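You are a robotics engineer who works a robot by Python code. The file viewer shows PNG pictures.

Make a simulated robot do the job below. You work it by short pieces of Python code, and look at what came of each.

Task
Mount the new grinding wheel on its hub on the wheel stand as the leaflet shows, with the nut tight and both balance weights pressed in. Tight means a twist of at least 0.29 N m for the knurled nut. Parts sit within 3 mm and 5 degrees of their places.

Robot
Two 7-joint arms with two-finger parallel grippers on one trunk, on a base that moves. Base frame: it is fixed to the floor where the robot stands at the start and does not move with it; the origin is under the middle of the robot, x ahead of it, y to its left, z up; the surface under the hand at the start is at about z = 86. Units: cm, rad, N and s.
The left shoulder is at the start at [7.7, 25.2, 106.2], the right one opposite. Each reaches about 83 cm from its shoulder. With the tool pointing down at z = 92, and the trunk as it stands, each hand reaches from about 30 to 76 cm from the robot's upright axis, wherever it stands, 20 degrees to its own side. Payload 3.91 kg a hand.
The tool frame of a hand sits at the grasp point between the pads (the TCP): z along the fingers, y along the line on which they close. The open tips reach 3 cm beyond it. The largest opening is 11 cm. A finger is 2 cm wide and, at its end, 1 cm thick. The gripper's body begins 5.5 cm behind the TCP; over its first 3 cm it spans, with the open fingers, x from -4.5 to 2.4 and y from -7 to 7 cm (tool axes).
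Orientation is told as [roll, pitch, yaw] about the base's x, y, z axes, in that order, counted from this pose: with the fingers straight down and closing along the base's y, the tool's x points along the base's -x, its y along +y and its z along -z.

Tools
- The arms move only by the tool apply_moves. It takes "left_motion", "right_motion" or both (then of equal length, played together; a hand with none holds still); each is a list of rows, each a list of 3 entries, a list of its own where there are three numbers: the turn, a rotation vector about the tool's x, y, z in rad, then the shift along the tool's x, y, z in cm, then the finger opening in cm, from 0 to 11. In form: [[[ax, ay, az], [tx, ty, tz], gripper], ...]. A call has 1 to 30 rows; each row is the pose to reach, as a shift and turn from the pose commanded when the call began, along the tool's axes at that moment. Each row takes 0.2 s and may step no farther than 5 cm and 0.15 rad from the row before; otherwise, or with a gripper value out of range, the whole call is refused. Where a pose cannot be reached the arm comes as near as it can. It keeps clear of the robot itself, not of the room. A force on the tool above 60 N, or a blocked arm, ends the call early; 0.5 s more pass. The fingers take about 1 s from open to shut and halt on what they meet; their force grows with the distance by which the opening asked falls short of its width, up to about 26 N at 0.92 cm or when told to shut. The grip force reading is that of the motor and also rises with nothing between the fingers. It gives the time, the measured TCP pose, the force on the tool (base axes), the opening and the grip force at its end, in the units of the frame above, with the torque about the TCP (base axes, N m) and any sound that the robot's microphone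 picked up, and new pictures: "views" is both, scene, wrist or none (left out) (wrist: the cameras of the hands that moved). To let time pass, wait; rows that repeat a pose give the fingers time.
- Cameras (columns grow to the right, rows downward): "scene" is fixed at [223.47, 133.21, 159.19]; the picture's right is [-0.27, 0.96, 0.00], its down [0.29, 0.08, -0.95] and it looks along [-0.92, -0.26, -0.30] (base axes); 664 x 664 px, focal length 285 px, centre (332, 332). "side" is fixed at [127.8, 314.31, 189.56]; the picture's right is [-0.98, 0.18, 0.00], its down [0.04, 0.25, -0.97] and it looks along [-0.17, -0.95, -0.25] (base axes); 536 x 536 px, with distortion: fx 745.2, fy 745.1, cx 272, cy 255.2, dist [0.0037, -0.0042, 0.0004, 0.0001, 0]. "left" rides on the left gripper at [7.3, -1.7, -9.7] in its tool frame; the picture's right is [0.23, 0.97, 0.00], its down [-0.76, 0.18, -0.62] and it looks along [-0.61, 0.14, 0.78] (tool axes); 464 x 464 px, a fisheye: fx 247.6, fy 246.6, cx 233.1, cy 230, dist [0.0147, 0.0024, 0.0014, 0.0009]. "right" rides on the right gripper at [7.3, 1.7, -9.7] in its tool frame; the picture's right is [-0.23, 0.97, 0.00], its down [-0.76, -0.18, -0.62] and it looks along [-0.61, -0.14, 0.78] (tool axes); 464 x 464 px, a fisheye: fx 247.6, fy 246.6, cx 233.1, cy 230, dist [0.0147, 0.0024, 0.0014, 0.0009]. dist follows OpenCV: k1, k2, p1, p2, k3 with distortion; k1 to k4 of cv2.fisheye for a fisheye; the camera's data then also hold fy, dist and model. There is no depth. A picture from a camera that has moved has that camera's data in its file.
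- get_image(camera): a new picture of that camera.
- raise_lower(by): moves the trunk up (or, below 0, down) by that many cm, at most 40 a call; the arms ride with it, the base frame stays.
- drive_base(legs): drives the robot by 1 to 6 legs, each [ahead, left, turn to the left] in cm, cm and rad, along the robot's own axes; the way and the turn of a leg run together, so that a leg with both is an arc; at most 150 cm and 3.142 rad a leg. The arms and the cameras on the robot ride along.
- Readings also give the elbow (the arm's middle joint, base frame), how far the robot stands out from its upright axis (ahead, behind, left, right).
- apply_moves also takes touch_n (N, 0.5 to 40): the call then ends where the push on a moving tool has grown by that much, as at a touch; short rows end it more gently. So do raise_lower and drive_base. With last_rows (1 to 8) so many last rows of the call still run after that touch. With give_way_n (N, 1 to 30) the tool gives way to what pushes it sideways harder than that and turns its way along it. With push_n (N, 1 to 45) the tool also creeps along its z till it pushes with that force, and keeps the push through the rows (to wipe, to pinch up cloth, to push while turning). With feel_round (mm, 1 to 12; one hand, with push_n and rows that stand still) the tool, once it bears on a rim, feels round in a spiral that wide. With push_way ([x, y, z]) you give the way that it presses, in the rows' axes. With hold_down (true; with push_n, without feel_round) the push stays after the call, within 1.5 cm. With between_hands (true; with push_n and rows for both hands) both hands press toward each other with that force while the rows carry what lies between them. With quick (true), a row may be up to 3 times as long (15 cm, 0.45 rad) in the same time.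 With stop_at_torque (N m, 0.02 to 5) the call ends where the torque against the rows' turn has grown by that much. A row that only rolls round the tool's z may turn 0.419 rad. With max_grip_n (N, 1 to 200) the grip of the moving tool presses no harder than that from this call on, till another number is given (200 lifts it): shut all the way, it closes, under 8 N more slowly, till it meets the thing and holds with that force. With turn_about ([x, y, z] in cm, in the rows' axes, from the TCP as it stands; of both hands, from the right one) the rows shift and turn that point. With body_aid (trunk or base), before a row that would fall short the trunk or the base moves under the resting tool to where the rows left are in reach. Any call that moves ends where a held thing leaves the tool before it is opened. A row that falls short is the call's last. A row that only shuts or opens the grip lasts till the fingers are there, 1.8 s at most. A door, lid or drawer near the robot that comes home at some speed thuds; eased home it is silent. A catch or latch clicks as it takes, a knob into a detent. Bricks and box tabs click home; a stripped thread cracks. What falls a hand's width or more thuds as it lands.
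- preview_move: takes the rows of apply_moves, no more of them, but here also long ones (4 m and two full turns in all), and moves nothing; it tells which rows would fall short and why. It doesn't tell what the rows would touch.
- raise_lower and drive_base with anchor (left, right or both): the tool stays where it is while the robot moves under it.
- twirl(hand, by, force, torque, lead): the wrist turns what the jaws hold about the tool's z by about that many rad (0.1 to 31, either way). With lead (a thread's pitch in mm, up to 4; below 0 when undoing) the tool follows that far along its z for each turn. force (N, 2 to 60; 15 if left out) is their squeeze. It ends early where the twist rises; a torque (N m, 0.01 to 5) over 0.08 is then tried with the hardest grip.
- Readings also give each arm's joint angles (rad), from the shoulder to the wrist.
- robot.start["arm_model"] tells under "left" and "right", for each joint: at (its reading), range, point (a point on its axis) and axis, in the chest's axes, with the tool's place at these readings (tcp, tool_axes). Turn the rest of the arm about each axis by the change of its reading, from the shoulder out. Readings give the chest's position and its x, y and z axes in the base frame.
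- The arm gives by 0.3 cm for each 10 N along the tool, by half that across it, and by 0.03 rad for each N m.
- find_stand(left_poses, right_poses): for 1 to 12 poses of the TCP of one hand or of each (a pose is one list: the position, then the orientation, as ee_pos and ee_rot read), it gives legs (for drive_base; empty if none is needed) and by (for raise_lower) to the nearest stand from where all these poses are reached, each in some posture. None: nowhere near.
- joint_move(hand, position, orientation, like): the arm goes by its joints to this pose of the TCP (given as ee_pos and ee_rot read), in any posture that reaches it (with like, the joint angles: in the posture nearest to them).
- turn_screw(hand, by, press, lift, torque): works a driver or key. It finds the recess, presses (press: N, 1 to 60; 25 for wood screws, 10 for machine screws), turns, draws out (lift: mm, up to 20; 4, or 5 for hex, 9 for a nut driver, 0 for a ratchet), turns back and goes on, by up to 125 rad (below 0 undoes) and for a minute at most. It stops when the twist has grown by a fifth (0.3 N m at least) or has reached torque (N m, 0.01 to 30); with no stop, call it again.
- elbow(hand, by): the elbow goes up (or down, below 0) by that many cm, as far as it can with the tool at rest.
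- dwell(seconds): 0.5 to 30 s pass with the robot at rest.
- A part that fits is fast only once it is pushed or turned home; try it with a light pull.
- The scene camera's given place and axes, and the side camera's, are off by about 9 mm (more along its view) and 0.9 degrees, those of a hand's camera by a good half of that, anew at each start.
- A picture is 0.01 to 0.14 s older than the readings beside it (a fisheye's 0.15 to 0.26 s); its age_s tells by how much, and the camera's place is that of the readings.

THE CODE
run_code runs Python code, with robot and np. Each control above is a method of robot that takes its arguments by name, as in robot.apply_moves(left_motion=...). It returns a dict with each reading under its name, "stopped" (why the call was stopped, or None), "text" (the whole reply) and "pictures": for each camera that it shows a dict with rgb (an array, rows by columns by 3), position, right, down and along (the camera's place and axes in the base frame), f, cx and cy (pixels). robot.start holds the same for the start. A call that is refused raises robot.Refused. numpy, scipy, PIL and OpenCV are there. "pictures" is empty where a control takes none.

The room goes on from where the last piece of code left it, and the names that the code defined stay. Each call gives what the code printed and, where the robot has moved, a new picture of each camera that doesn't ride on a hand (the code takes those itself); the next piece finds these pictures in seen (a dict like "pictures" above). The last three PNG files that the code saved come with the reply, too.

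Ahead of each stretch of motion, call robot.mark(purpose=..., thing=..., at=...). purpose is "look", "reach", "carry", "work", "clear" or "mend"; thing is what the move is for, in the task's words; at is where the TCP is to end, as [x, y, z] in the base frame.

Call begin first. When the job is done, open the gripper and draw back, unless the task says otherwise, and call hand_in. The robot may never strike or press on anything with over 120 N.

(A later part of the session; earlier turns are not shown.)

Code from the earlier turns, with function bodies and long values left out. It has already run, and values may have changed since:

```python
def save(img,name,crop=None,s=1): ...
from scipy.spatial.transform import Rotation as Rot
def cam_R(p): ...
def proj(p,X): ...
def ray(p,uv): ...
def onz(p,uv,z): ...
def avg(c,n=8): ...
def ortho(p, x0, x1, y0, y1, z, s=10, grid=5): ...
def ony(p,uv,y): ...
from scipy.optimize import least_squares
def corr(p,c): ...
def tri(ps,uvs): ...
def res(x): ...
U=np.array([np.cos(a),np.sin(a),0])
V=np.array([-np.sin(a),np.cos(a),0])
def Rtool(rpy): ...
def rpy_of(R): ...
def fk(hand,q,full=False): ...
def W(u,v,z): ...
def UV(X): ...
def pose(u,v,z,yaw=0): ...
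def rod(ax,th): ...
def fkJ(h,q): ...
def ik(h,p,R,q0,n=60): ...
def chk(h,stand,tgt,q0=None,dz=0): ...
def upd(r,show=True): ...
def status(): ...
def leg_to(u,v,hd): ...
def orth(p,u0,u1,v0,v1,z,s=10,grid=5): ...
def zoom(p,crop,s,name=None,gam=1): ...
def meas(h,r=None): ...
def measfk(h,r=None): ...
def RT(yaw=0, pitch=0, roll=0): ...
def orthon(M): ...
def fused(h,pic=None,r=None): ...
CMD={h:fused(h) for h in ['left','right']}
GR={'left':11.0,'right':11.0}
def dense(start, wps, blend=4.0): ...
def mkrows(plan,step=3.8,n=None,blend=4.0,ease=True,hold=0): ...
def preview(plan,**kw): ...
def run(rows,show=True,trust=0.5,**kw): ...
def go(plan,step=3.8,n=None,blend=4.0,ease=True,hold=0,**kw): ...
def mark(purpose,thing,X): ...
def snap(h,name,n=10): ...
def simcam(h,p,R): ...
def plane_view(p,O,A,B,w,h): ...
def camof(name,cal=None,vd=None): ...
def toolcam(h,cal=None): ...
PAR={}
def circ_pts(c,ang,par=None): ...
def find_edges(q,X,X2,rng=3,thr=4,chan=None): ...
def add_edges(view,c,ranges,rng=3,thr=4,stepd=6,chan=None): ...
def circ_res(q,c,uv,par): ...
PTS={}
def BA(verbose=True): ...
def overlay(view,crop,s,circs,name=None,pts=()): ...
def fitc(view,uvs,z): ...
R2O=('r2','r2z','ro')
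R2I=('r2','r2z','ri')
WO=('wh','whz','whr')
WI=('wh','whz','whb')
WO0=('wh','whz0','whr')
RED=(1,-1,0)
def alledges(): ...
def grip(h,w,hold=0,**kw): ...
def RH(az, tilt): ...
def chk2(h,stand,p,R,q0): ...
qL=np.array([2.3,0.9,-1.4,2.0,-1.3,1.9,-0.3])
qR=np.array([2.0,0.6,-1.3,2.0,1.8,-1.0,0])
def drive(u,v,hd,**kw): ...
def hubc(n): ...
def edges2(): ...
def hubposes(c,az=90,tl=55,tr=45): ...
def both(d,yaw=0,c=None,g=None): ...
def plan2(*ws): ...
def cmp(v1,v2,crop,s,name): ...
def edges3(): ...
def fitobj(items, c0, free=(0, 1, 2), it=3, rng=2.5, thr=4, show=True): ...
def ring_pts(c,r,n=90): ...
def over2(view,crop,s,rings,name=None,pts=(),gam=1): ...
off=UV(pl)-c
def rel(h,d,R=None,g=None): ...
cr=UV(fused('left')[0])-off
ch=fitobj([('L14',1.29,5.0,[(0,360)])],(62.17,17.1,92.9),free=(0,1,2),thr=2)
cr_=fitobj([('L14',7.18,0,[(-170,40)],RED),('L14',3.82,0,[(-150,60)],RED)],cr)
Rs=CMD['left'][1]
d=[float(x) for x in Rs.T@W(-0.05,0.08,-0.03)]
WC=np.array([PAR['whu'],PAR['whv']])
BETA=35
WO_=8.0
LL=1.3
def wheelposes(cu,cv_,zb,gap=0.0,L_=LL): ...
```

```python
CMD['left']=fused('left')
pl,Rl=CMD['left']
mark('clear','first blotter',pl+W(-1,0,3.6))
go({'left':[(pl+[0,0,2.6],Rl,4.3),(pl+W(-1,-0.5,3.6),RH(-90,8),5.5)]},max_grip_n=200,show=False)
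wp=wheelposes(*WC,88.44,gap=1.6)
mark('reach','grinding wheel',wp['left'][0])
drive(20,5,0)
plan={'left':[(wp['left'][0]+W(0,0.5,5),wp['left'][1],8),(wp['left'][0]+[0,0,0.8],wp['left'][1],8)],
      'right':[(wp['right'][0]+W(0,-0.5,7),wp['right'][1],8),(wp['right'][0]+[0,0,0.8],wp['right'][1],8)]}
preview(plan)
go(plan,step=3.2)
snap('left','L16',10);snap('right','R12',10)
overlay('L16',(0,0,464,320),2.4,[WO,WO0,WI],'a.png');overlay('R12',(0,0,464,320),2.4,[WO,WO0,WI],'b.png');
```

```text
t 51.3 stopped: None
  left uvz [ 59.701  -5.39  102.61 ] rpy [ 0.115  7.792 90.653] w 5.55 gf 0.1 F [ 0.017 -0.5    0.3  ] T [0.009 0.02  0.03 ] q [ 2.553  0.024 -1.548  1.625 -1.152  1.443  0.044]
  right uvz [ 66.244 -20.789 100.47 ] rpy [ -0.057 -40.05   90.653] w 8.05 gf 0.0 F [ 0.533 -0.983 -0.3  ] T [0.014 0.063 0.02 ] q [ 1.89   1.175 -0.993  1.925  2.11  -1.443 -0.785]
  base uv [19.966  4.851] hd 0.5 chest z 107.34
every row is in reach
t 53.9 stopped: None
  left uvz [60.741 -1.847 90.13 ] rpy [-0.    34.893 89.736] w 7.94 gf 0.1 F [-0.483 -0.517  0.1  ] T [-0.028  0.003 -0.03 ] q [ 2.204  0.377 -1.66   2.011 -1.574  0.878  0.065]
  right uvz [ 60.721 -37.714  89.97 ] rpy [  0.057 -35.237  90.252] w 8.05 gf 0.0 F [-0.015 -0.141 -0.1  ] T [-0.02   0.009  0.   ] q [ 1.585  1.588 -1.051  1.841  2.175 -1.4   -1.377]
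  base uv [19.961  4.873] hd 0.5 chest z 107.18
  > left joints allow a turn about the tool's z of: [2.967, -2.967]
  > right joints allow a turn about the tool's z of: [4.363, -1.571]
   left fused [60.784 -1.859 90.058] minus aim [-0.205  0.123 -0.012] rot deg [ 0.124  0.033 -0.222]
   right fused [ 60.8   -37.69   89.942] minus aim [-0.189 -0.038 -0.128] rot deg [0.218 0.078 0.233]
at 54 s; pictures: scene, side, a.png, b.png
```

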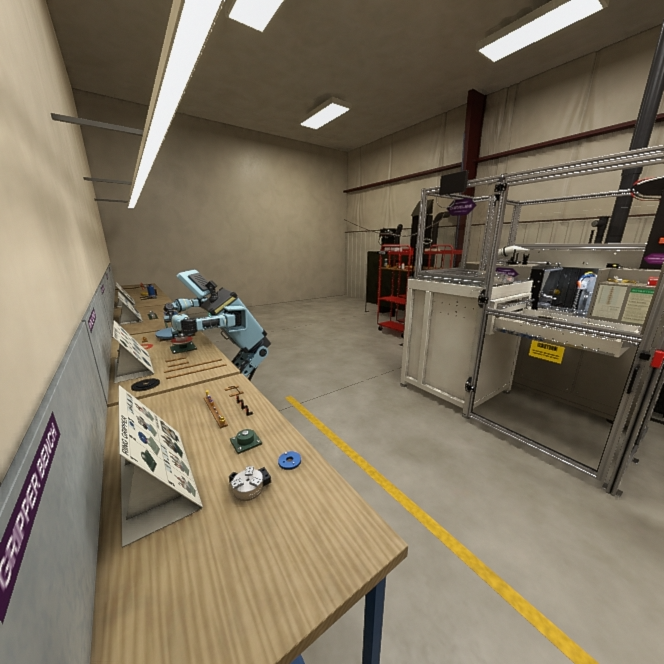

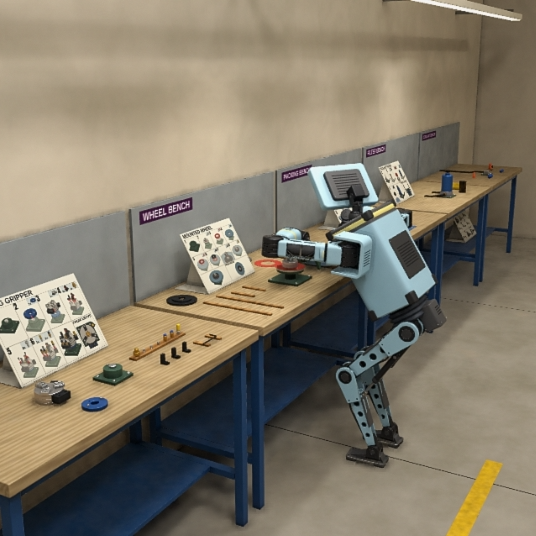

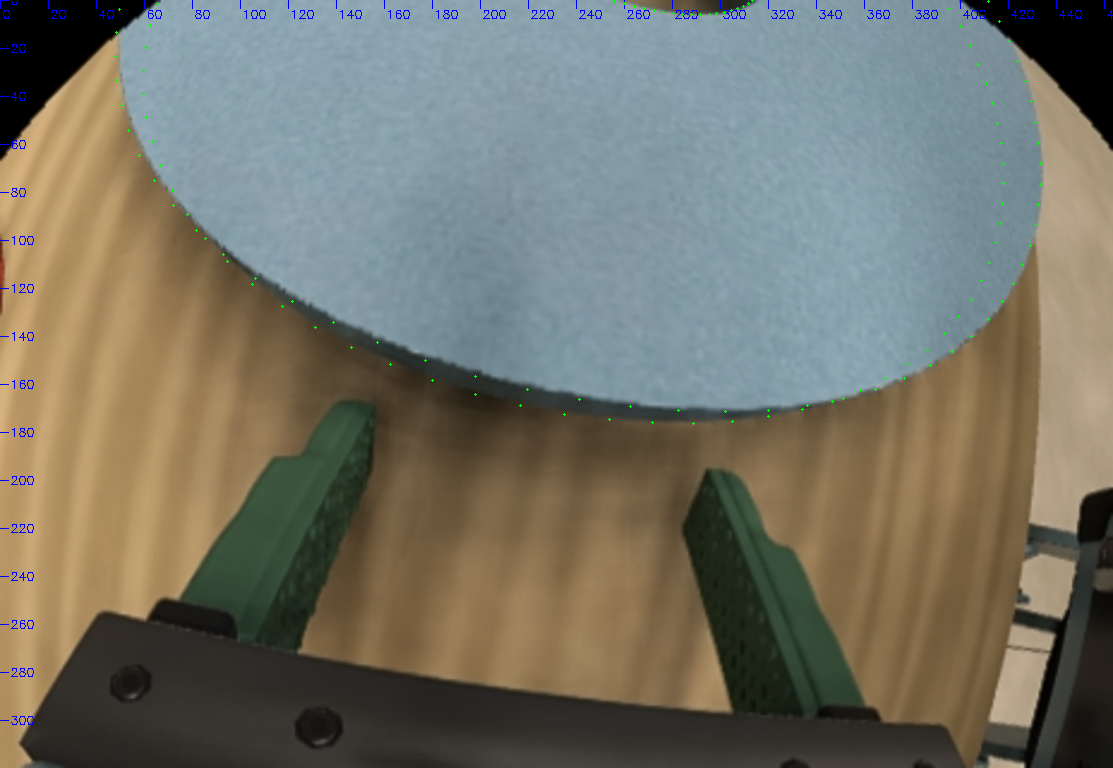

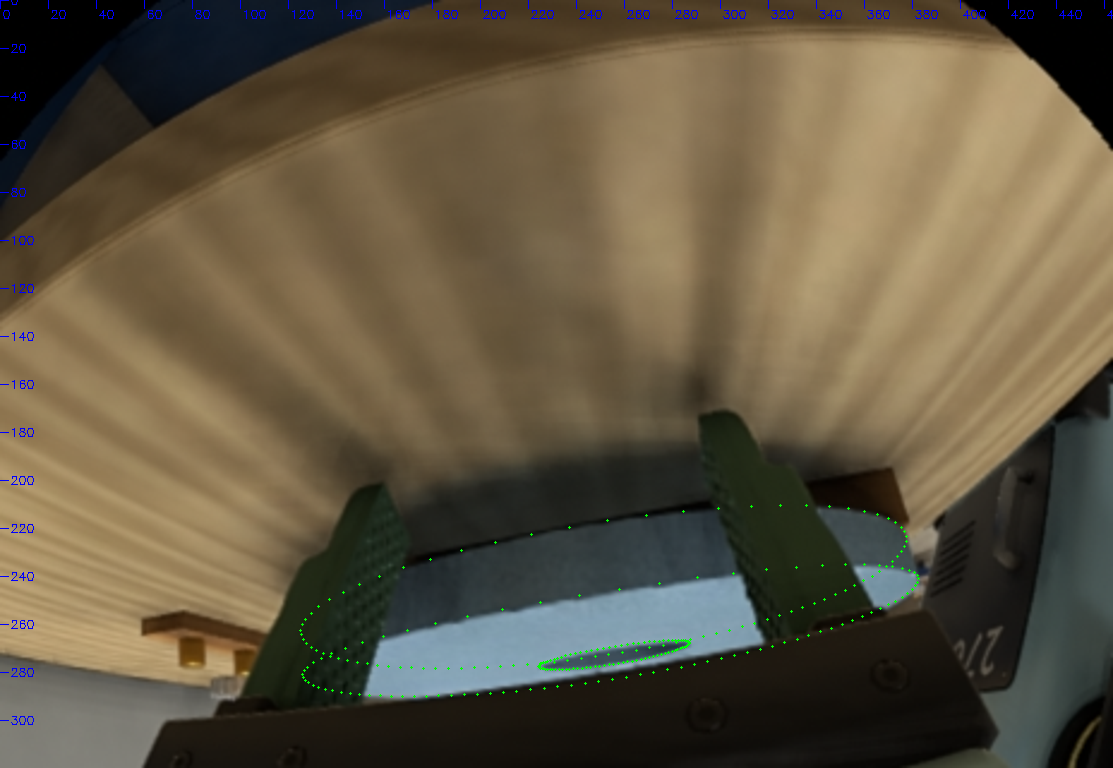

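```python
for h in CMD: CMD[h]=fused(h)
cw=fitobj([('L16',15.0,0,[(0,185)])],(*WC,90.42),free=(0,1))
w0=wheelposes(cw[0],-19.83,88.44,gap=0.5);w1=wheelposes(cw[0],-19.83,88.44,gap=0.0);w2=wheelposes(cw[0],-19.83,88.44+0.25,gap=-0.45)
mark('reach','grinding wheel',w2['left'][0])
go({h:[(*w0[h],8),(*w1[h],8),(*w2[h],8)] for h in CMD},n=7,blend=0.3,hold=1,trust=1)
snap('left','L17',8);snap('right','R13',8)
overlay('L17',(0,0,464,320),2.4,[WO,WO0,WI],'a.png');overlay('R13',(0,0,464,320),2.4,[WO,WO0,WI],'b.png');
```

```text
fit [ 60.855 -19.885  90.42 ] n 40 med res 0.18
t 55.6 stopped: None
  left uvz [61.003 -3.689 89.34 ] rpy [ 0.286 34.435 90.08 ] w 8.03 gf 1.4 F [-2.379 14.768 -5.   ] T [ 0.188 -0.042 -0.15 ] q [ 2.192  0.318 -1.663  1.962 -1.595  0.881  0.086]
  right uvz [ 61.251 -36.108  89.39 ] rpy [ -0.401 -34.148  90.538] w 7.97 gf 0.1 F [  1.908 -13.864  -5.8  ] T [-0.176 -0.244  0.5  ] q [ 1.58   1.567 -1.044  1.885  2.133 -1.37  -1.326]
  base uv [19.969  4.879] hd 0.5 chest z 107.17
  > left joints allow a turn about the tool's z of: [2.967, -2.967]
  > right joints allow a turn about the tool's z of: [4.189, -1.571]
   left fused [61.011 -3.65  89.385] minus aim [ 0.156  0.395 -0.135] rot deg [0.549 0.176 0.017]
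   right fused [ 61.205 -36.092  89.442] minus aim [ 0.351 -0.477 -0.079] rot deg [-0.914 -0.363  0.41 ]
at 56 s; pictures: scene, side, a.png, b.png
```

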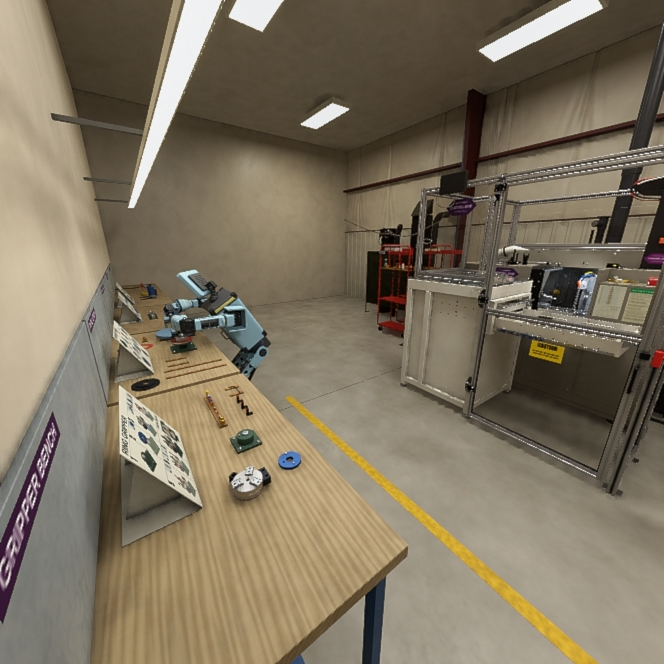

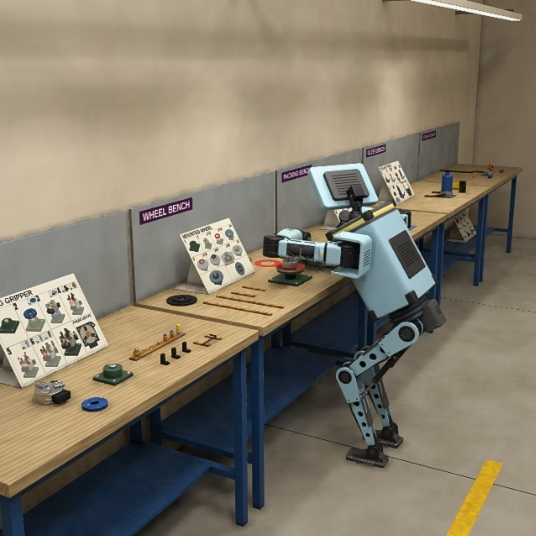

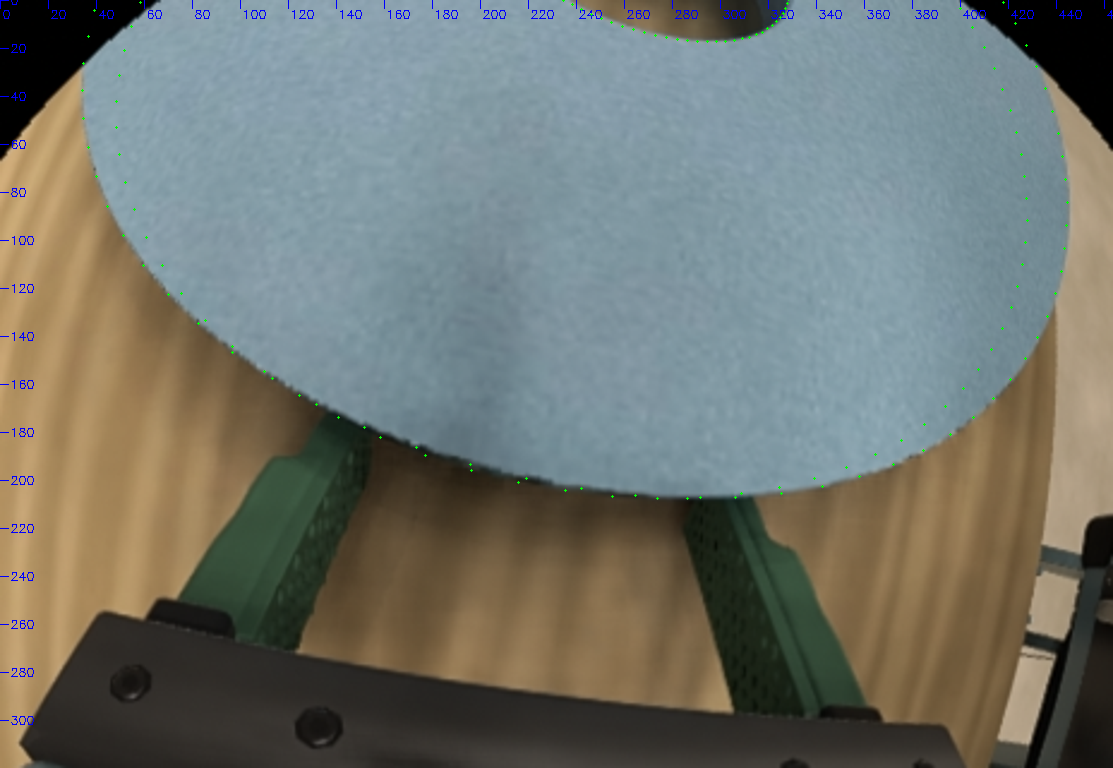

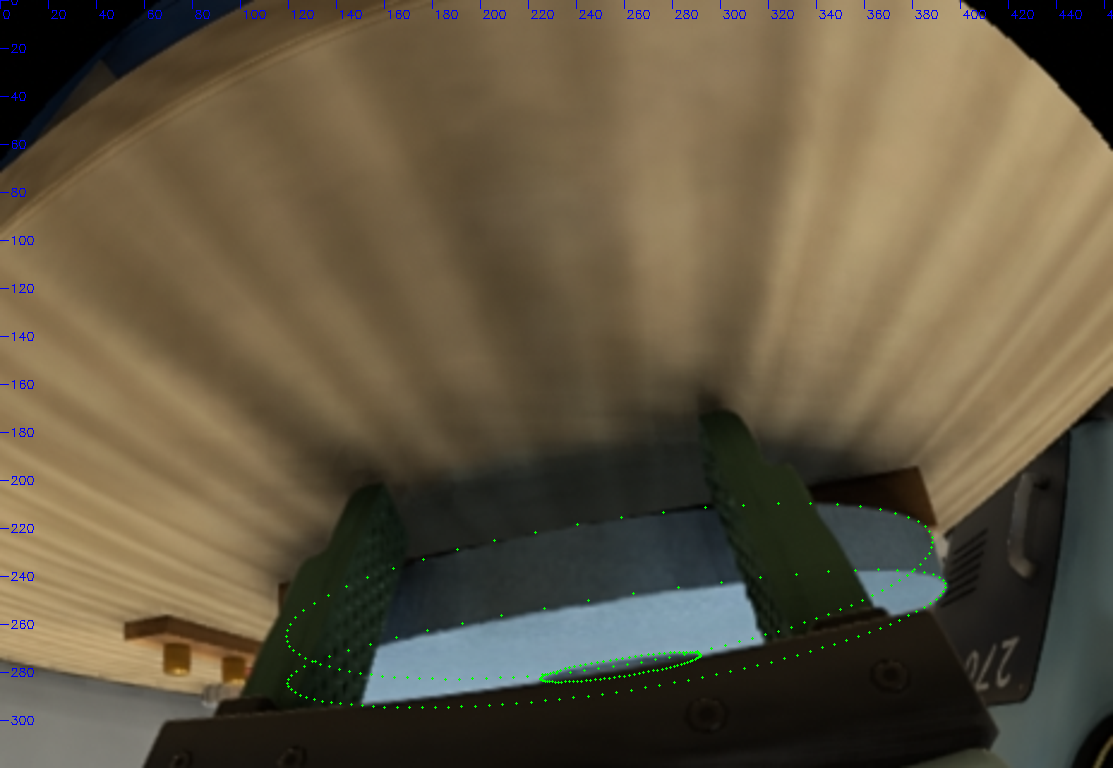

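```python
def gok(plan,**kw):
    # keeps the commanded poses as aimed (for holds under load)
    opts={k:kw.pop(k) for k in ['step','n','blend','ease','hold'] if k in kw}
    r=go(plan,**opts,trust=1,**kw)
    if not r['stopped']:
        for h in plan: CMD[h]=(plan[h][-1][0],plan[h][-1][1])
    return r
print({h:UV(CMD[h][0]-w2[h][0]) for h in CMD})
mark('carry','grinding wheel',CMD['left'][0]+W(1.2,37,4.7))
gok({'left':[rel('left',(-0.05,-0.28,0.3)),rel('left',(-0.05,-0.33,1.2))],'right':[rel('right',(-0.27,0.28,0.3)),rel('right',(-0.27,0.33,1.2))]},n=6,blend=0.3,hold=1)
snap('left','L18',8);snap('right','R14',8)
cmp('L17','L18',(20,0,460,260),2.6,'a.png');cmp('R13','R14',(100,150,410,310),3.6,'b.png')
```

```text
{'left': array([0., 0., 0.]), 'right': array([0., 0., 0.])}
t 57.3 stopped: None
  left uvz [61.056 -3.66  89.91 ] rpy [ 0.573 33.403 89.736] w 8.04 gf 1.8 F [  0.262  20.741 -14.3  ] T [ 0.451  0.093 -0.54 ] q [ 2.204  0.311 -1.651  1.951 -1.559  0.911  0.063]
  right uvz [ 60.766 -35.984  90.19 ] rpy [  0.229 -33.346  89.679] w 7.96 gf 0.0 F [  0.553 -21.754 -14.   ] T [-0.443 -0.087  0.23 ] q [ 1.587  1.58  -1.03   1.906  2.131 -1.386 -1.292]
  base uv [19.961  4.873] hd 0.5 chest z 107.24
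  > left joints allow a turn about the tool's z of: [2.967, -2.793]
  > right joints allow a turn about the tool's z of: [4.189, -1.571]
   left fused [61.215 -3.675 89.943] minus aim [ 0.41   0.7   -0.777] rot deg [ 1.678  0.496 -0.569]
   right fused [ 60.835 -36.069  90.144] minus aim [ 0.25  -0.784 -0.577] rot deg [-1.658  0.242 -0.122]
at 57 s; pictures: scene, side, a.png, b.png
```

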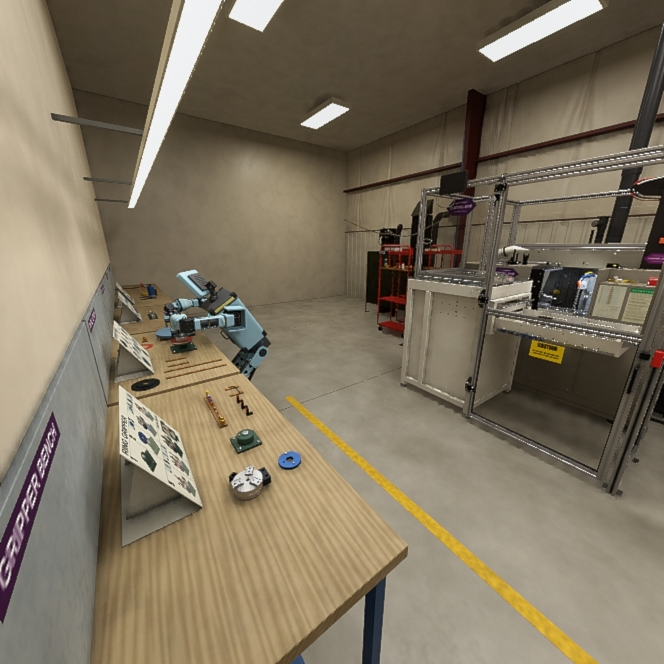

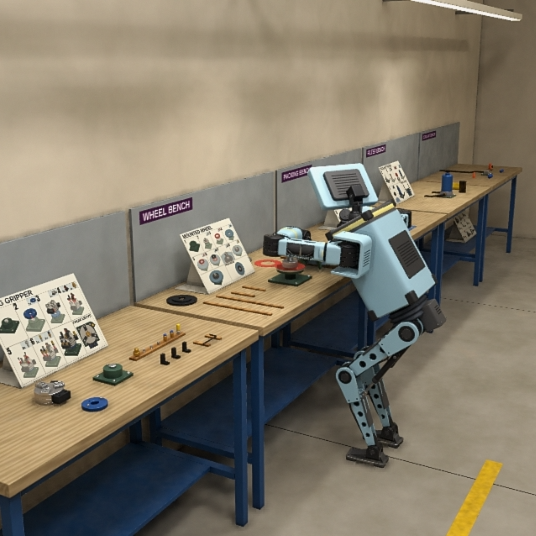

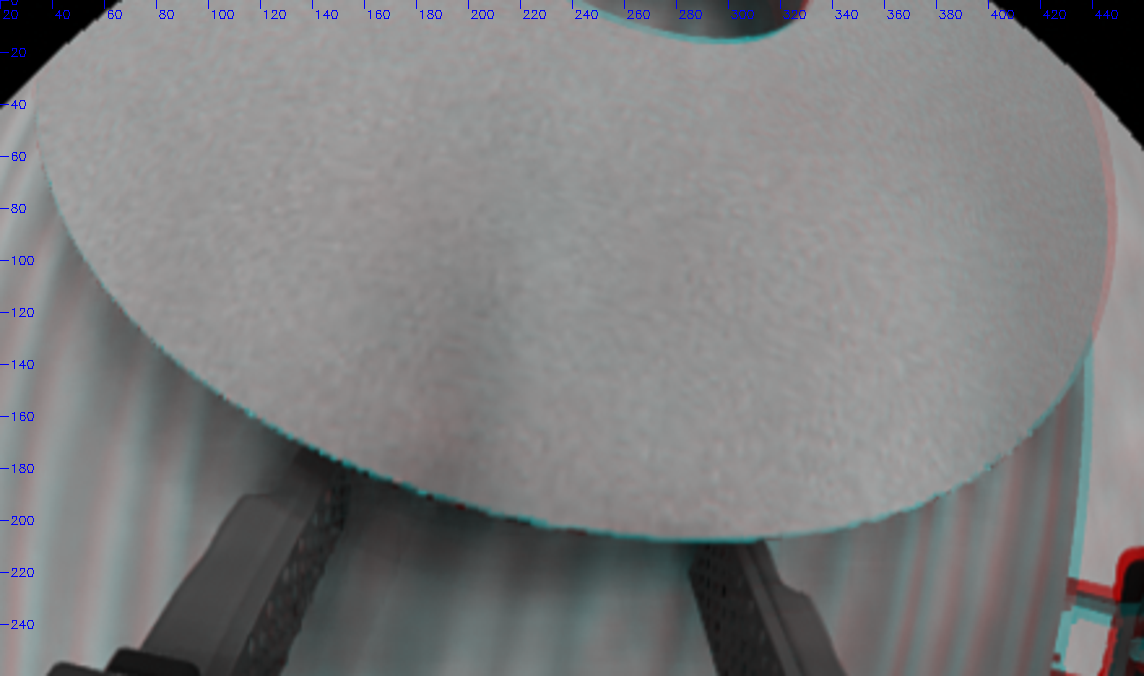

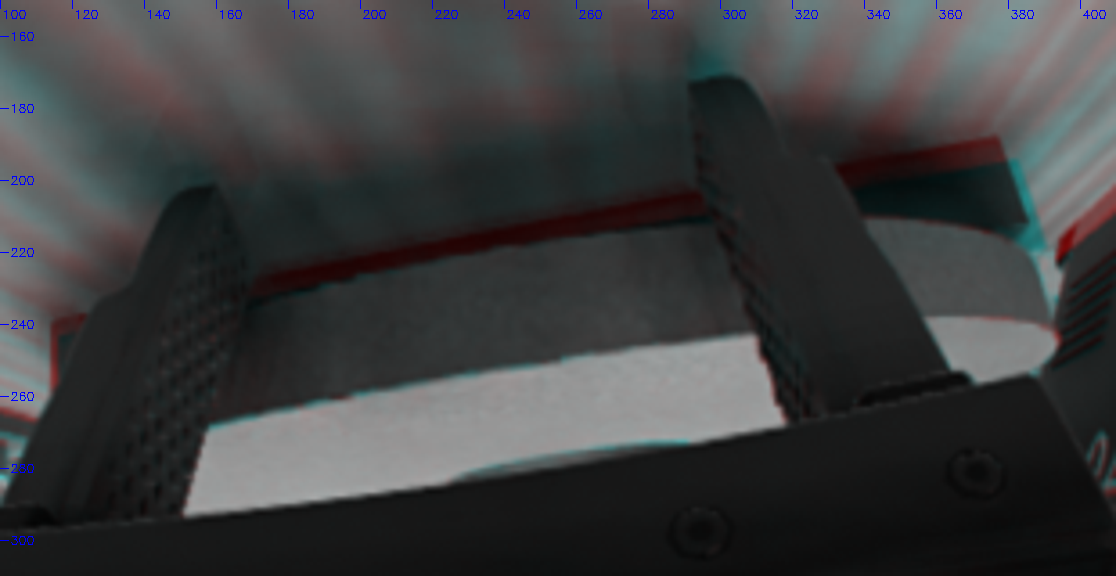

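```python
cw=fitobj([('L18',15.0,0,[(5,178)]),('L18',3.83,0,[(60,150)])],(60.95,-19.85,91.0))
cw2=fitobj([('R14',15.0,0,[(-104,-78)]),('R14',15.0,-2,[(-102,-80)])],(60.95,-19.85,91.1),free=(1,2))
du,dv=62.17-cw[0]+0.1,17.17-cw[1];dz=99.6-(cw[2]-2)
print(du,dv,dz)
plan={'left':[rel('left',(-0.22,0,dz)),rel('left',(du-0.22,dv,dz+0.1)),rel('left',(du-0.22,dv,dz-2.0))],
      'right':[rel('right',(0,0,dz-0.15)),rel('right',(du,dv,dz-0.05)),rel('right',(du,dv,dz-2.15))]}
preview(plan,step=2.0,blend=4)
print(len(mkrows(plan,step=2.0)['left_motion']))
```

```text
fit [ 60.923 -19.821  91.081] n 57 med res 0.39
fit [ 60.95  -19.478  91.075] n 13 med res 0.24
1.346985803267542 36.99124815529804 10.519107927824038
every row is in reach
26
at 57 s; pictures: scene, side
```

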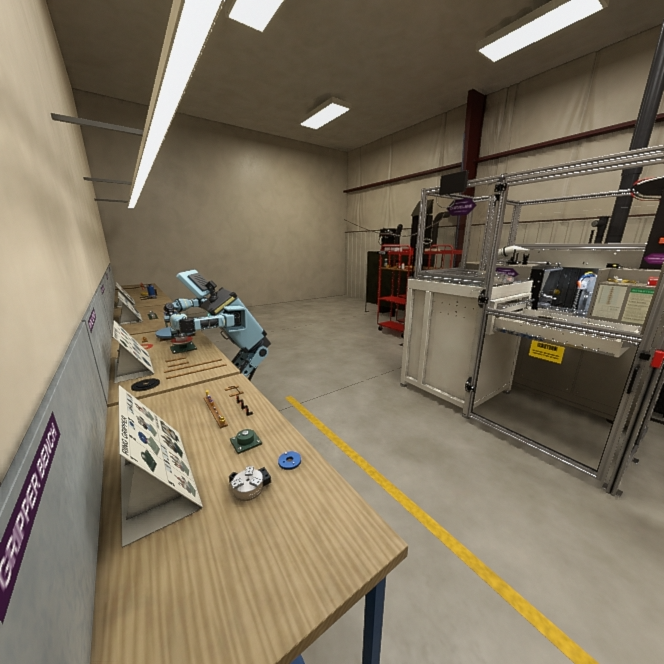

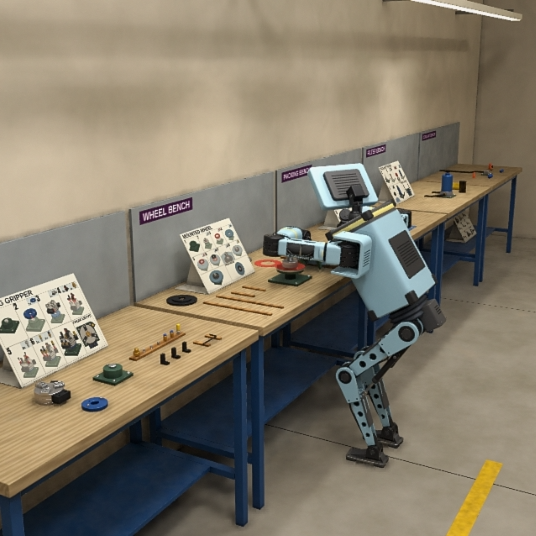

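```python
rows=mkrows(plan,step=2.0)
D=np.array([UV(CMD['left'][0]+CMD['left'][1]@a_[1]-CMD['right'][0]-CMD['right'][1]@b_[1]) for a_,b_ in zip(rows['left_motion'],rows['right_motion'])])
print(D.min(0),D.max(0),UV(CMD['left'][0]-CMD['right'][0]))
if np.ptp(D[:,1])<0.2:
    gok(plan,step=2.0,blend=4,hold=1)
    snap('left','L19',10);snap('right','R15',10)
    HUB=[((62.17,17.17,95.9),3.57),((62.17,17.17,97.9),1.29)]
    over2('L19',(0,0,464,320),2.4,HUB,'a.png',[PTS[n] for n in ['r4nl','r4fl','r3nl','r3nr','r3fl','r1nl','r1nr']]);over2('R15',(0,0,464,320),2.4,HUB,'b.png',[PTS[n] for n in ['S1','S4','C4','S2']]);
```

```text
[-0.004 30.798  0.003] [ 0.202 30.909  0.153] [ 0.22  30.909  0.   ]
t 63.0 stopped: None
  left uvz [62.144 33.464 98.51 ] rpy [ 0.859 33.69  90.481] w 8.02 gf 2.0 F [  1.624  25.429 -14.4  ] T [ 0.474  0.112 -0.19 ] q [ 2.159  1.335 -1.34   2.059 -1.007  1.396 -0.819]
  right uvz [62.289  1.079 98.4  ] rpy [  0.172 -32.945  90.423] w 8.06 gf 1.3 F [ -1.579 -25.007 -13.2  ] T [-0.493 -0.153  0.56 ] q [ 2.016  0.637 -1.166  2.101  1.724 -1.333 -0.11 ]
  base uv [19.961  4.873] hd 0.5 chest z 107.34
  > left joints allow a turn about the tool's z of: [2.269, -3.84]
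  > right joints allow a turn about the tool's z of: [3.142, -2.793]
   left fused [62.202 33.504 98.473] minus aim [ 0.271  0.888 -0.766] rot deg [1.27  0.7   0.066]
   right fused [62.301  1.081 98.463] minus aim [ 0.37  -0.626 -0.626] rot deg [-2.015  0.123  0.476]
at 63 s; pictures: scene, side, a.png, b.png
```

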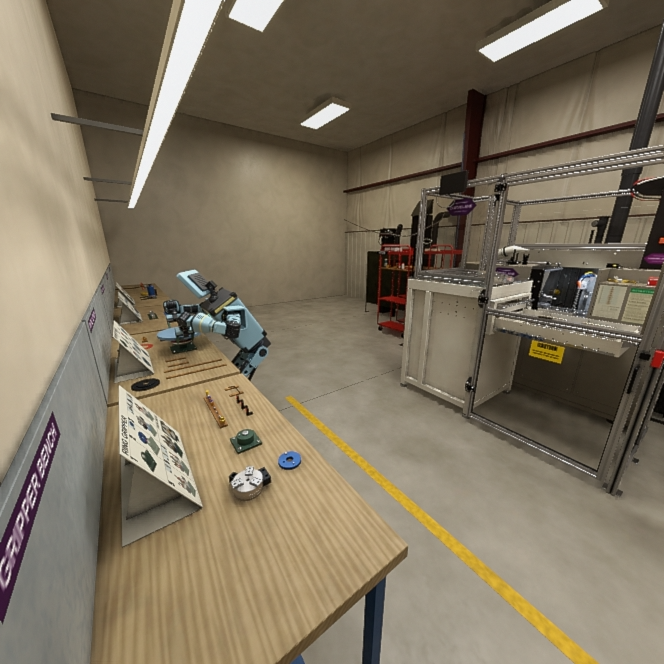

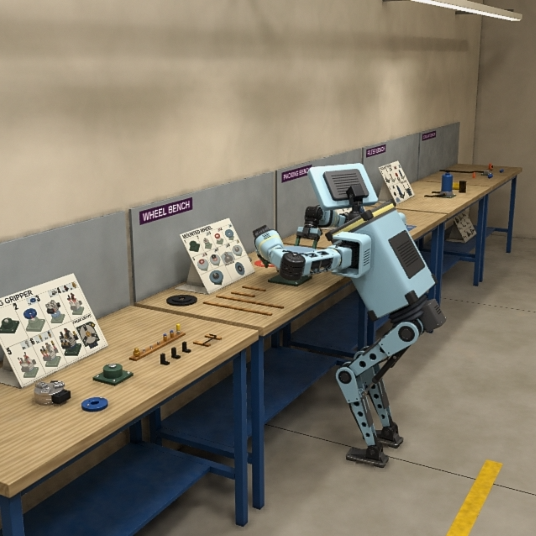

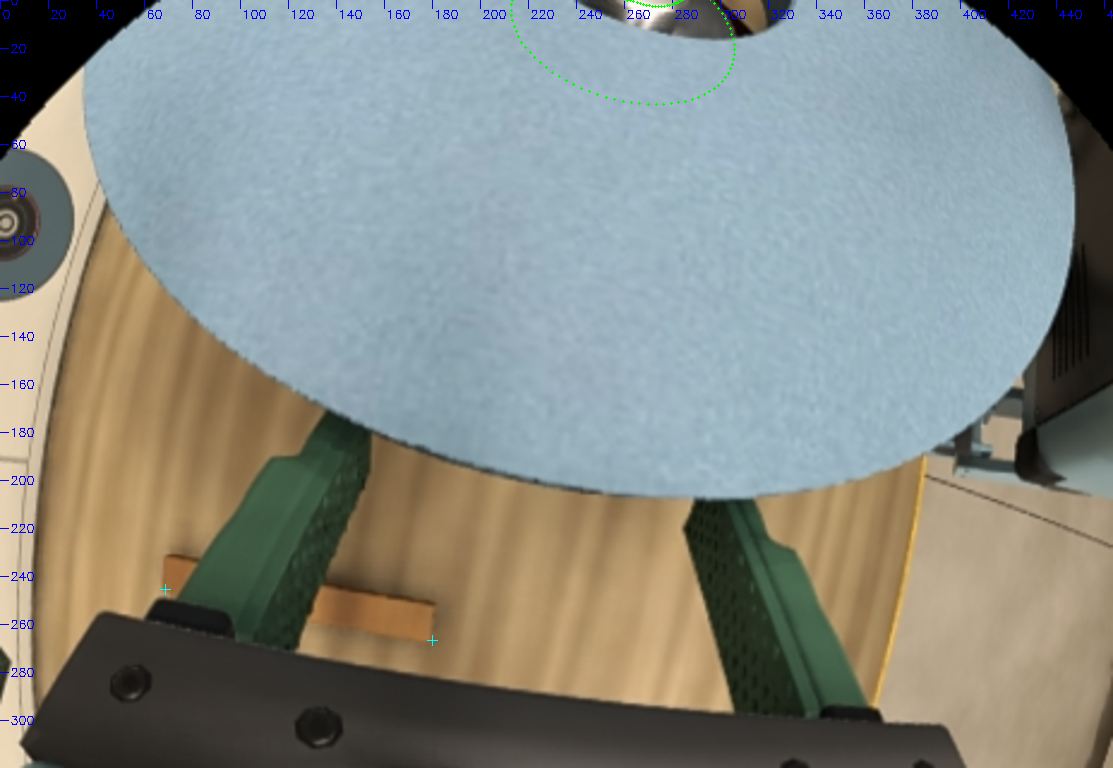

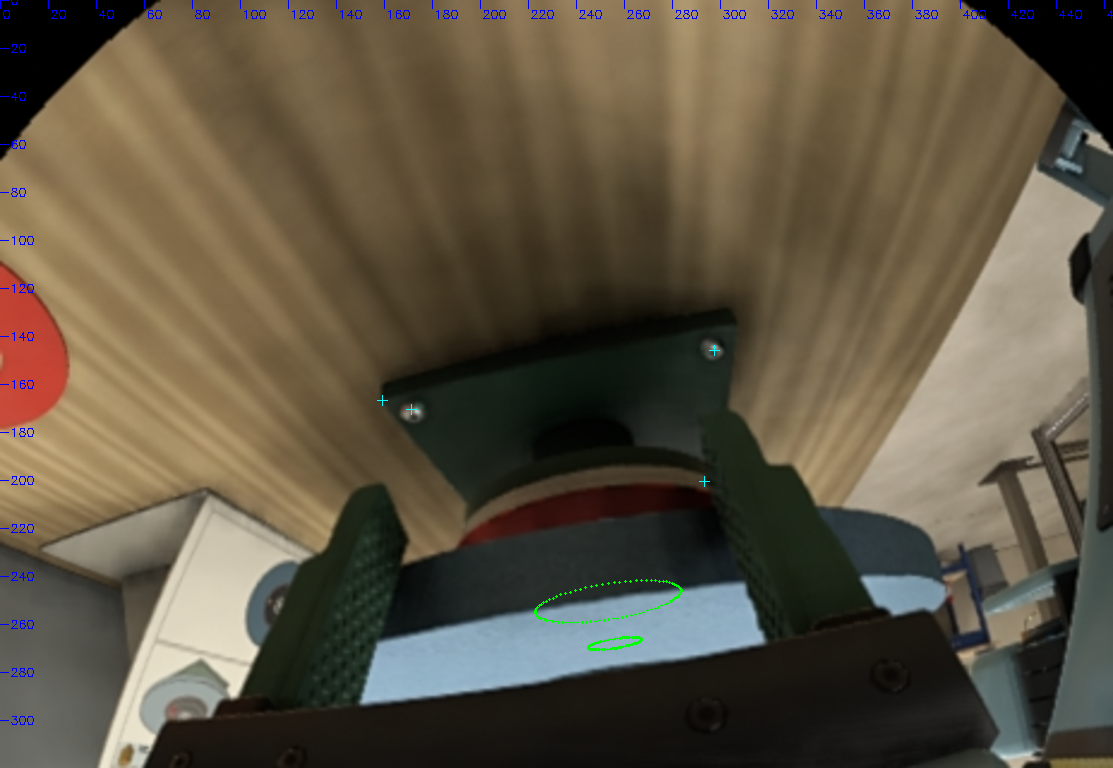

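```python
def circ3(c,tilt,r,dz,ang):
    Rm=Rot.from_rotvec(np.radians(tilt[0])*U+np.radians(tilt[1])*V).as_matrix();t=np.radians(ang)
    return W(*c)+((r*np.cos(t))[:,None]*U+(r*np.sin(t))[:,None]*V+np.array([0,0,dz]))@Rm.T
def fit5(items,c0,it=3,rng=2.5,thr=4,tp=2.0):
    x=np.r_[c0,0,0].astype(float)
    from scipy.spatial import cKDTree
    for k in range(it):
        E=[]
        for t in items:
            v,r,dz,rg=t[:4];q=camof(v);ang=np.concatenate([np.arange(a0,a1,3.) for a0,a1 in rg])
            uv=find_edges(q,circ3(x[:3],x[3:],r,dz,ang),circ3(x[:3],x[3:],r,dz,ang+.5),rng if k==0 else 2,thr,t[4] if len(t)>4 else None)
            if not len(uv): continue
            A=np.concatenate([np.arange(a0-3,a1+3,0.2) for a0,a1 in rg]);i=cKDTree(proj(q,circ3(x[:3],x[3:],r,dz,A))).query(uv)[1]
            E.append((q,r,dz,uv,A[i]))
        def f(x):
            o=[]
            for q,r,dz,uv,A in E:
                a_=proj(q,circ3(x[:3],x[3:],r,dz,A));t=proj(q,circ3(x[:3],x[3:],r,dz,A+.5))-a_;t/=np.linalg.norm(t,axis=1)[:,None];d=uv-a_
                o.append(d[:,0]*t[:,1]-d[:,1]*t[:,0])
            return np.concatenate(o+[x[3:]/tp])
        s=least_squares(f,x,loss='soft_l1',f_scale=0.4);x=s.x
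    print('fit5',x,'n',[len(e[3]) for e in E],'med',np.median(np.abs(s.fun)).round(2));return x
x=fit5([('L19',15.0,0,[(2,178)]),('L19',3.83,0,[(60,150)])],(62.15,17.3,99.6))
x=fit5([('L19',15.0,0,[(2,178)]),('L19',3.83,0,[(60,150)]),('R15',15.0,0,[(-104,-78),(-165,-125)]),('R15',15,-2,[(-102,-80),(-150,-125)])],(62.15,17.3,99.6))
print('ref: wheel at rest L17');x0=fit5([('L17',15.0,0,[(2,178)]),('L17',3.83,0,[(60,150)])],(60.95,-19.85,90.42))
over2('L19',(225,0,340,40),10,HUB+[(x[:3],3.83),((62.17,17.17,95.7),3.77),((62.17,17.17,97.75),1.45)],'a.png');
```

```text
fit5 [62.121 17.33  99.426  0.763  1.035] n [49, 24] med 0.2
fit5 [62.112 17.34  99.487  0.172  0.909] n [49, 24, 23, 16] med 0.24
ref: wheel at rest L17
fit5 [ 60.952 -19.835  90.446   0.188   0.159] n [50, 26] med 0.13
at 63 s; pictures: a.png
```

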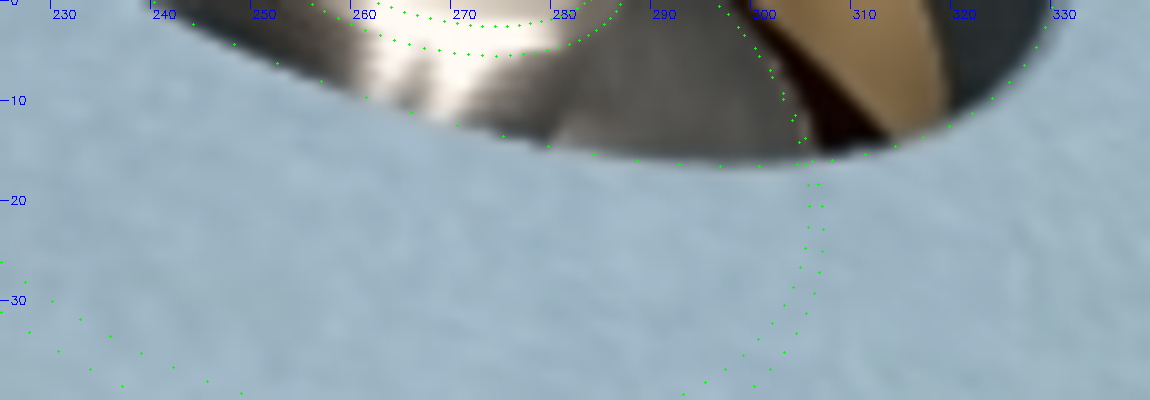

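```python
def bothR(d,rv,c):
    Rm=Rot.from_rotvec(W(*np.radians(rv))).as_matrix()
    return {h:(c+Rm@(CMD[h][0]-c)+W(*d),Rm@CMD[h][1],GR[h]) for h in CMD}
c=W(62.12,17.33,97.5);z0={h:fused(h)[0] for h in CMD}
gok(plan2(bothR((0.05,-0.16,-0.9),(0,-0.7,0),c),bothR((0.05,-0.16,-2.1),(0,-0.7,0),c)),n=8,blend=0.4,hold=1)
for h in CMD: print(h,UV(fused(h)[0]-z0[h]))
snap('left','L20',10);snap('right','R16',10)
x=fit5([('L20',15.0,0,[(2,178)]),('L20',3.83,0,[(60,150)])],(62.17,17.17,97.4))
over2('L20',(205,0,340,40),8,HUB+[(x[:3],3.83)],'a.png');
```

```text
t 65.3 stopped: None
  left uvz [62.299 33.319 96.46 ] rpy [-0.115 33.69  90.08 ] w 8.03 gf 2.6 F [  0.764  26.02  -14.5  ] T [ 0.46   0.114 -0.32 ] q [ 2.117  1.346 -1.353  2.08  -1.044  1.346 -0.843]
  right uvz [62.2    1.046 96.04 ] rpy [ -0.917 -32.83   90.882] w 8.08 gf 2.1 F [ -0.437 -25.629 -15.4  ] T [-0.493 -0.153  0.46 ] q [ 1.972  0.651 -1.192  2.124  1.662 -1.306 -0.122]
  base uv [19.961  4.873] hd 0.5 chest z 107.34
  > left joints allow a turn about the tool's z of: [2.094, -3.84]
  > right joints allow a turn about the tool's z of: [3.142, -2.793]
   left fused [62.315 33.333 96.514] minus aim [ 0.355  0.878 -0.623] rot deg [1.262 0.593 0.141]
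   right fused [62.342  1.017 96.088] minus aim [ 0.38  -0.53  -0.899] rot deg [-2.211 -0.025  0.332]
left [ 0.113 -0.171 -1.959]
right [ 0.041 -0.064 -2.375]
fit5 [62.226 17.143 97.243  1.536  0.154] n [49, 27] med 0.2
at 65 s; pictures: scene, side, a.png
```

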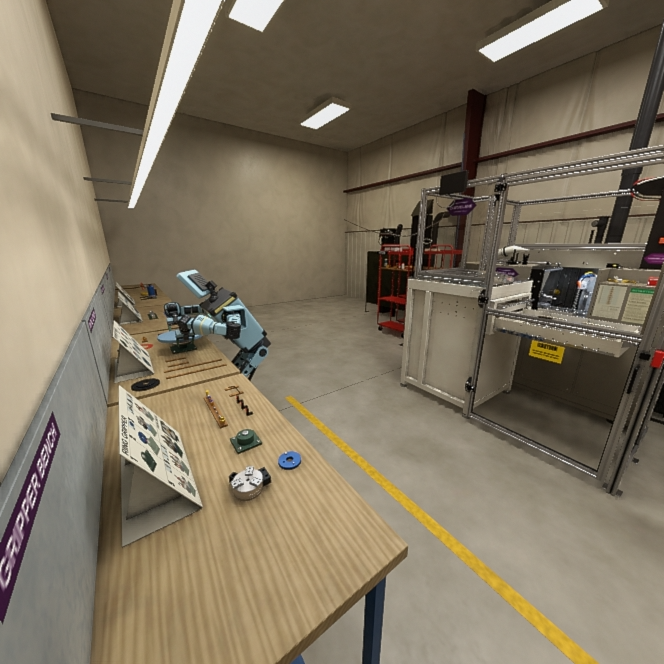

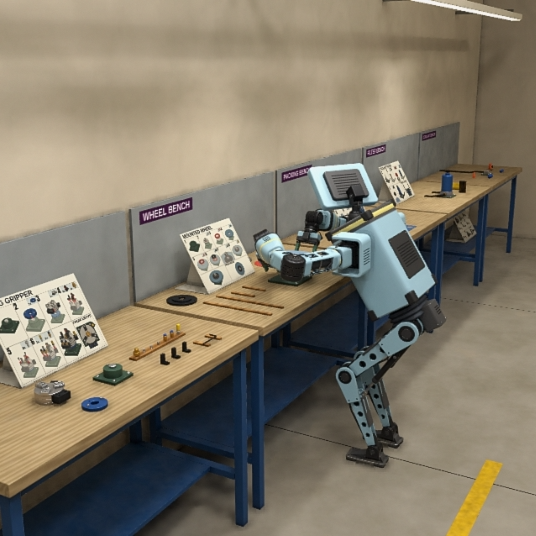

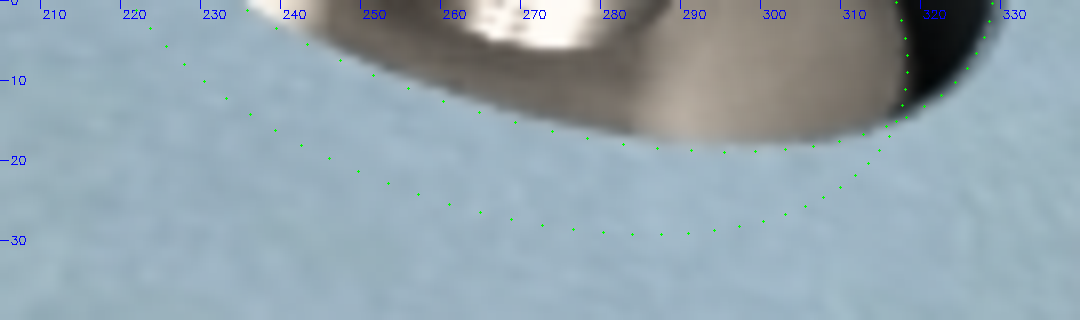

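```python
gok({'left':[rel('left',(-0.04,0,-1.0)),rel('left',(-0.04,0,-2.75))],'right':[rel('right',(-0.04,0,-0.55)),rel('right',(-0.04,0,-2.3))]},n=8,blend=0.4,hold=1)
for h in CMD: print(h,UV(fused(h)[0]-z0[h]))
snap('left','L21',10)
x=fit5([('L21',15.0,0,[(2,178)]),('L21',3.83,0,[(60,150)])],(62.17,17.17,95.15))
```

```text
t 67.2 stopped: None
  left uvz [61.951 33.193 93.88 ] rpy [-0.401 33.919 90.194] w 8.05 gf 2.9 F [ 4.297 24.499 -8.4  ] T [ 0.356  0.132 -0.14 ] q [ 2.061  1.363 -1.374  2.101 -1.079  1.285 -0.869]
  right uvz [62.372  0.991 94.02 ] rpy [ -1.089 -33.117  91.168] w 8.08 gf 1.8 F [  0.927 -21.581 -11.8  ] T [-0.371 -0.209  0.61 ] q [ 1.93   0.663 -1.211  2.136  1.62  -1.278 -0.14 ]
  base uv [19.969  4.879] hd 0.5 chest z 107.35
  > left joints allow a turn about the tool's z of: [2.094, -3.84]
  > right joints allow a turn about the tool's z of: [3.142, -2.793]
   left fused [62.125 33.314 93.987] minus aim [ 0.205  0.858 -0.4  ] rot deg [1.026 0.451 0.384]
   right fused [62.372  0.933 94.141] minus aim [ 0.45  -0.613 -0.546] rot deg [-1.93  -0.169  0.581]
left [-0.077 -0.191 -4.486]
right [ 0.071 -0.147 -4.322]
fit5 [62.096 17.148 94.996  0.321  0.095] n [48, 26] med 0.23
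at 67 s; pictures: scene, side
```

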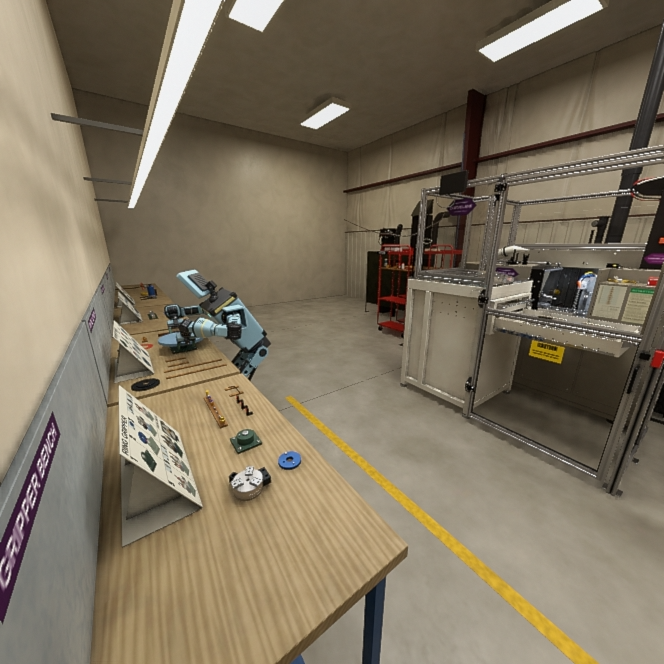

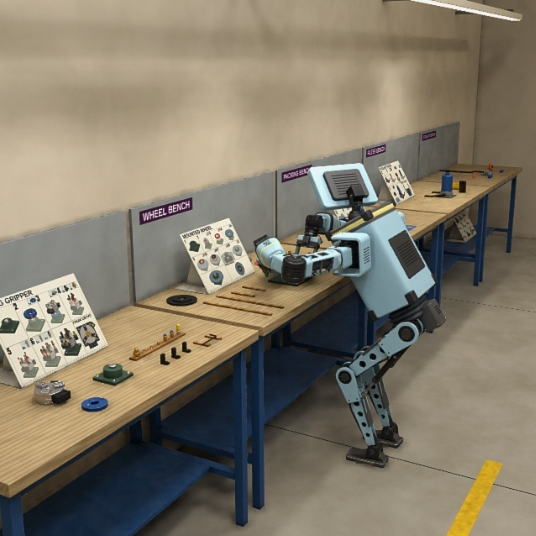

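```python
mark('clear','grinding wheel',CMD['left'][0]+W(0,3,-0.5))
gok({'left':[rel('left',(0.15,0.75,-0.5)),rel('left',(0.15,2.8,-0.5))],'right':[rel('right',(0.3,-0.65,-0.55)),rel('right',(0.3,-2.8,-0.55))]},n=5,blend=0.3)
r2=W(PAR['r2u'],PAR['r2v']-5.43,91.8)
plan={'left':[(W(63,38.5,97.5),RH(-90,30),9),(W(66,42,101),RH(-110,10),10.5)],
      'right':[(W(64,-4.5,96),RT(88,30),7.5),(W(77,-9,97),RT(40,10),6.2),(r2+[0,0,2],RT(0,0),5.6),(r2,RT(0,0),5.6)]}
preview(plan)
mark('reach','second blotter',r2-[0,0,2.8])
go(plan)
snap('left','L22',10);snap('right','R17',10)
overlay('R17',(0,0,464,320),2.4,[R2O,R2I],'a.png');over2('L22',(0,0,464,320),2.4,HUB+[((62.17,17.17,95.1),15)],'b.png');
```

```text
t 68.7 stopped: None
  left uvz [61.99  35.252 93.74 ] rpy [-0.917 35.18  89.736] w 7.96 gf 0.1 F [-0.31  -0.891 -0.1  ] T [-0.019  0.023 -0.01 ] q [ 2.03   1.407 -1.367  2.066 -1.049  1.288 -0.96 ]
  right uvz [62.33  -1.159 94.19 ] rpy [ -1.031 -34.664  90.309] w 8.03 gf 0.2 F [ 0.251 -0.312  0.2  ] T [-0.011  0.03  -0.01 ] q [ 1.906  0.742 -1.196  2.161  1.644 -1.246 -0.183]
  base uv [19.969  4.879] hd 0.5 chest z 107.38
  > left joints allow a turn about the tool's z of: [1.92, -4.014]
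  > right joints allow a turn about the tool's z of: [3.142, -2.793]
   left fused [62.028 35.301 93.723] minus aim [-0.042  0.045 -0.164] rot deg [-0.231 -0.017  0.309]
   right fused [62.371 -1.196 94.189] minus aim [0.149 0.057 0.052] rot deg [-0.311 -0.167 -0.306]
every row is in reach
t 72.5 stopped: None
  left uvz [ 65.953  42.069 100.99 ] rpy [-0.172 10.199 70.485] w 10.44 gf 0.1 F [ 0.142 -0.656 -0.1  ] T [0.008 0.006 0.01 ] q [ 2.297  1.194 -1.354  1.803 -1.246  1.852 -1.222]
  right uvz [ 86.894 -10.293  92.02 ] rpy [-0.229 -0.115 -0.333] w 5.64 gf 0.0 F [-0.954  0.388 -0.4  ] T [ 0.    0.   -0.01] q [ 2.161  0.267 -1.429  0.908  1.494 -1.703  0.649]
  base uv [19.961  4.873] hd 0.5 chest z 107.15
  > left joints allow a turn about the tool's z of: [1.745, -4.189]
  > right joints allow a turn about the tool's z of: [2.269, -3.491]
   left fused [ 65.964  42.096 101.019] minus aim [-0.036  0.096  0.019] rot deg [-0.277 -0.145  0.48 ]
   right fused [ 86.883 -10.222  92.07 ] minus aim [0.173 0.046 0.27 ] rot deg [-0.195 -0.065 -0.366]
at 72 s; pictures: scene, side, a.png, b.png
```

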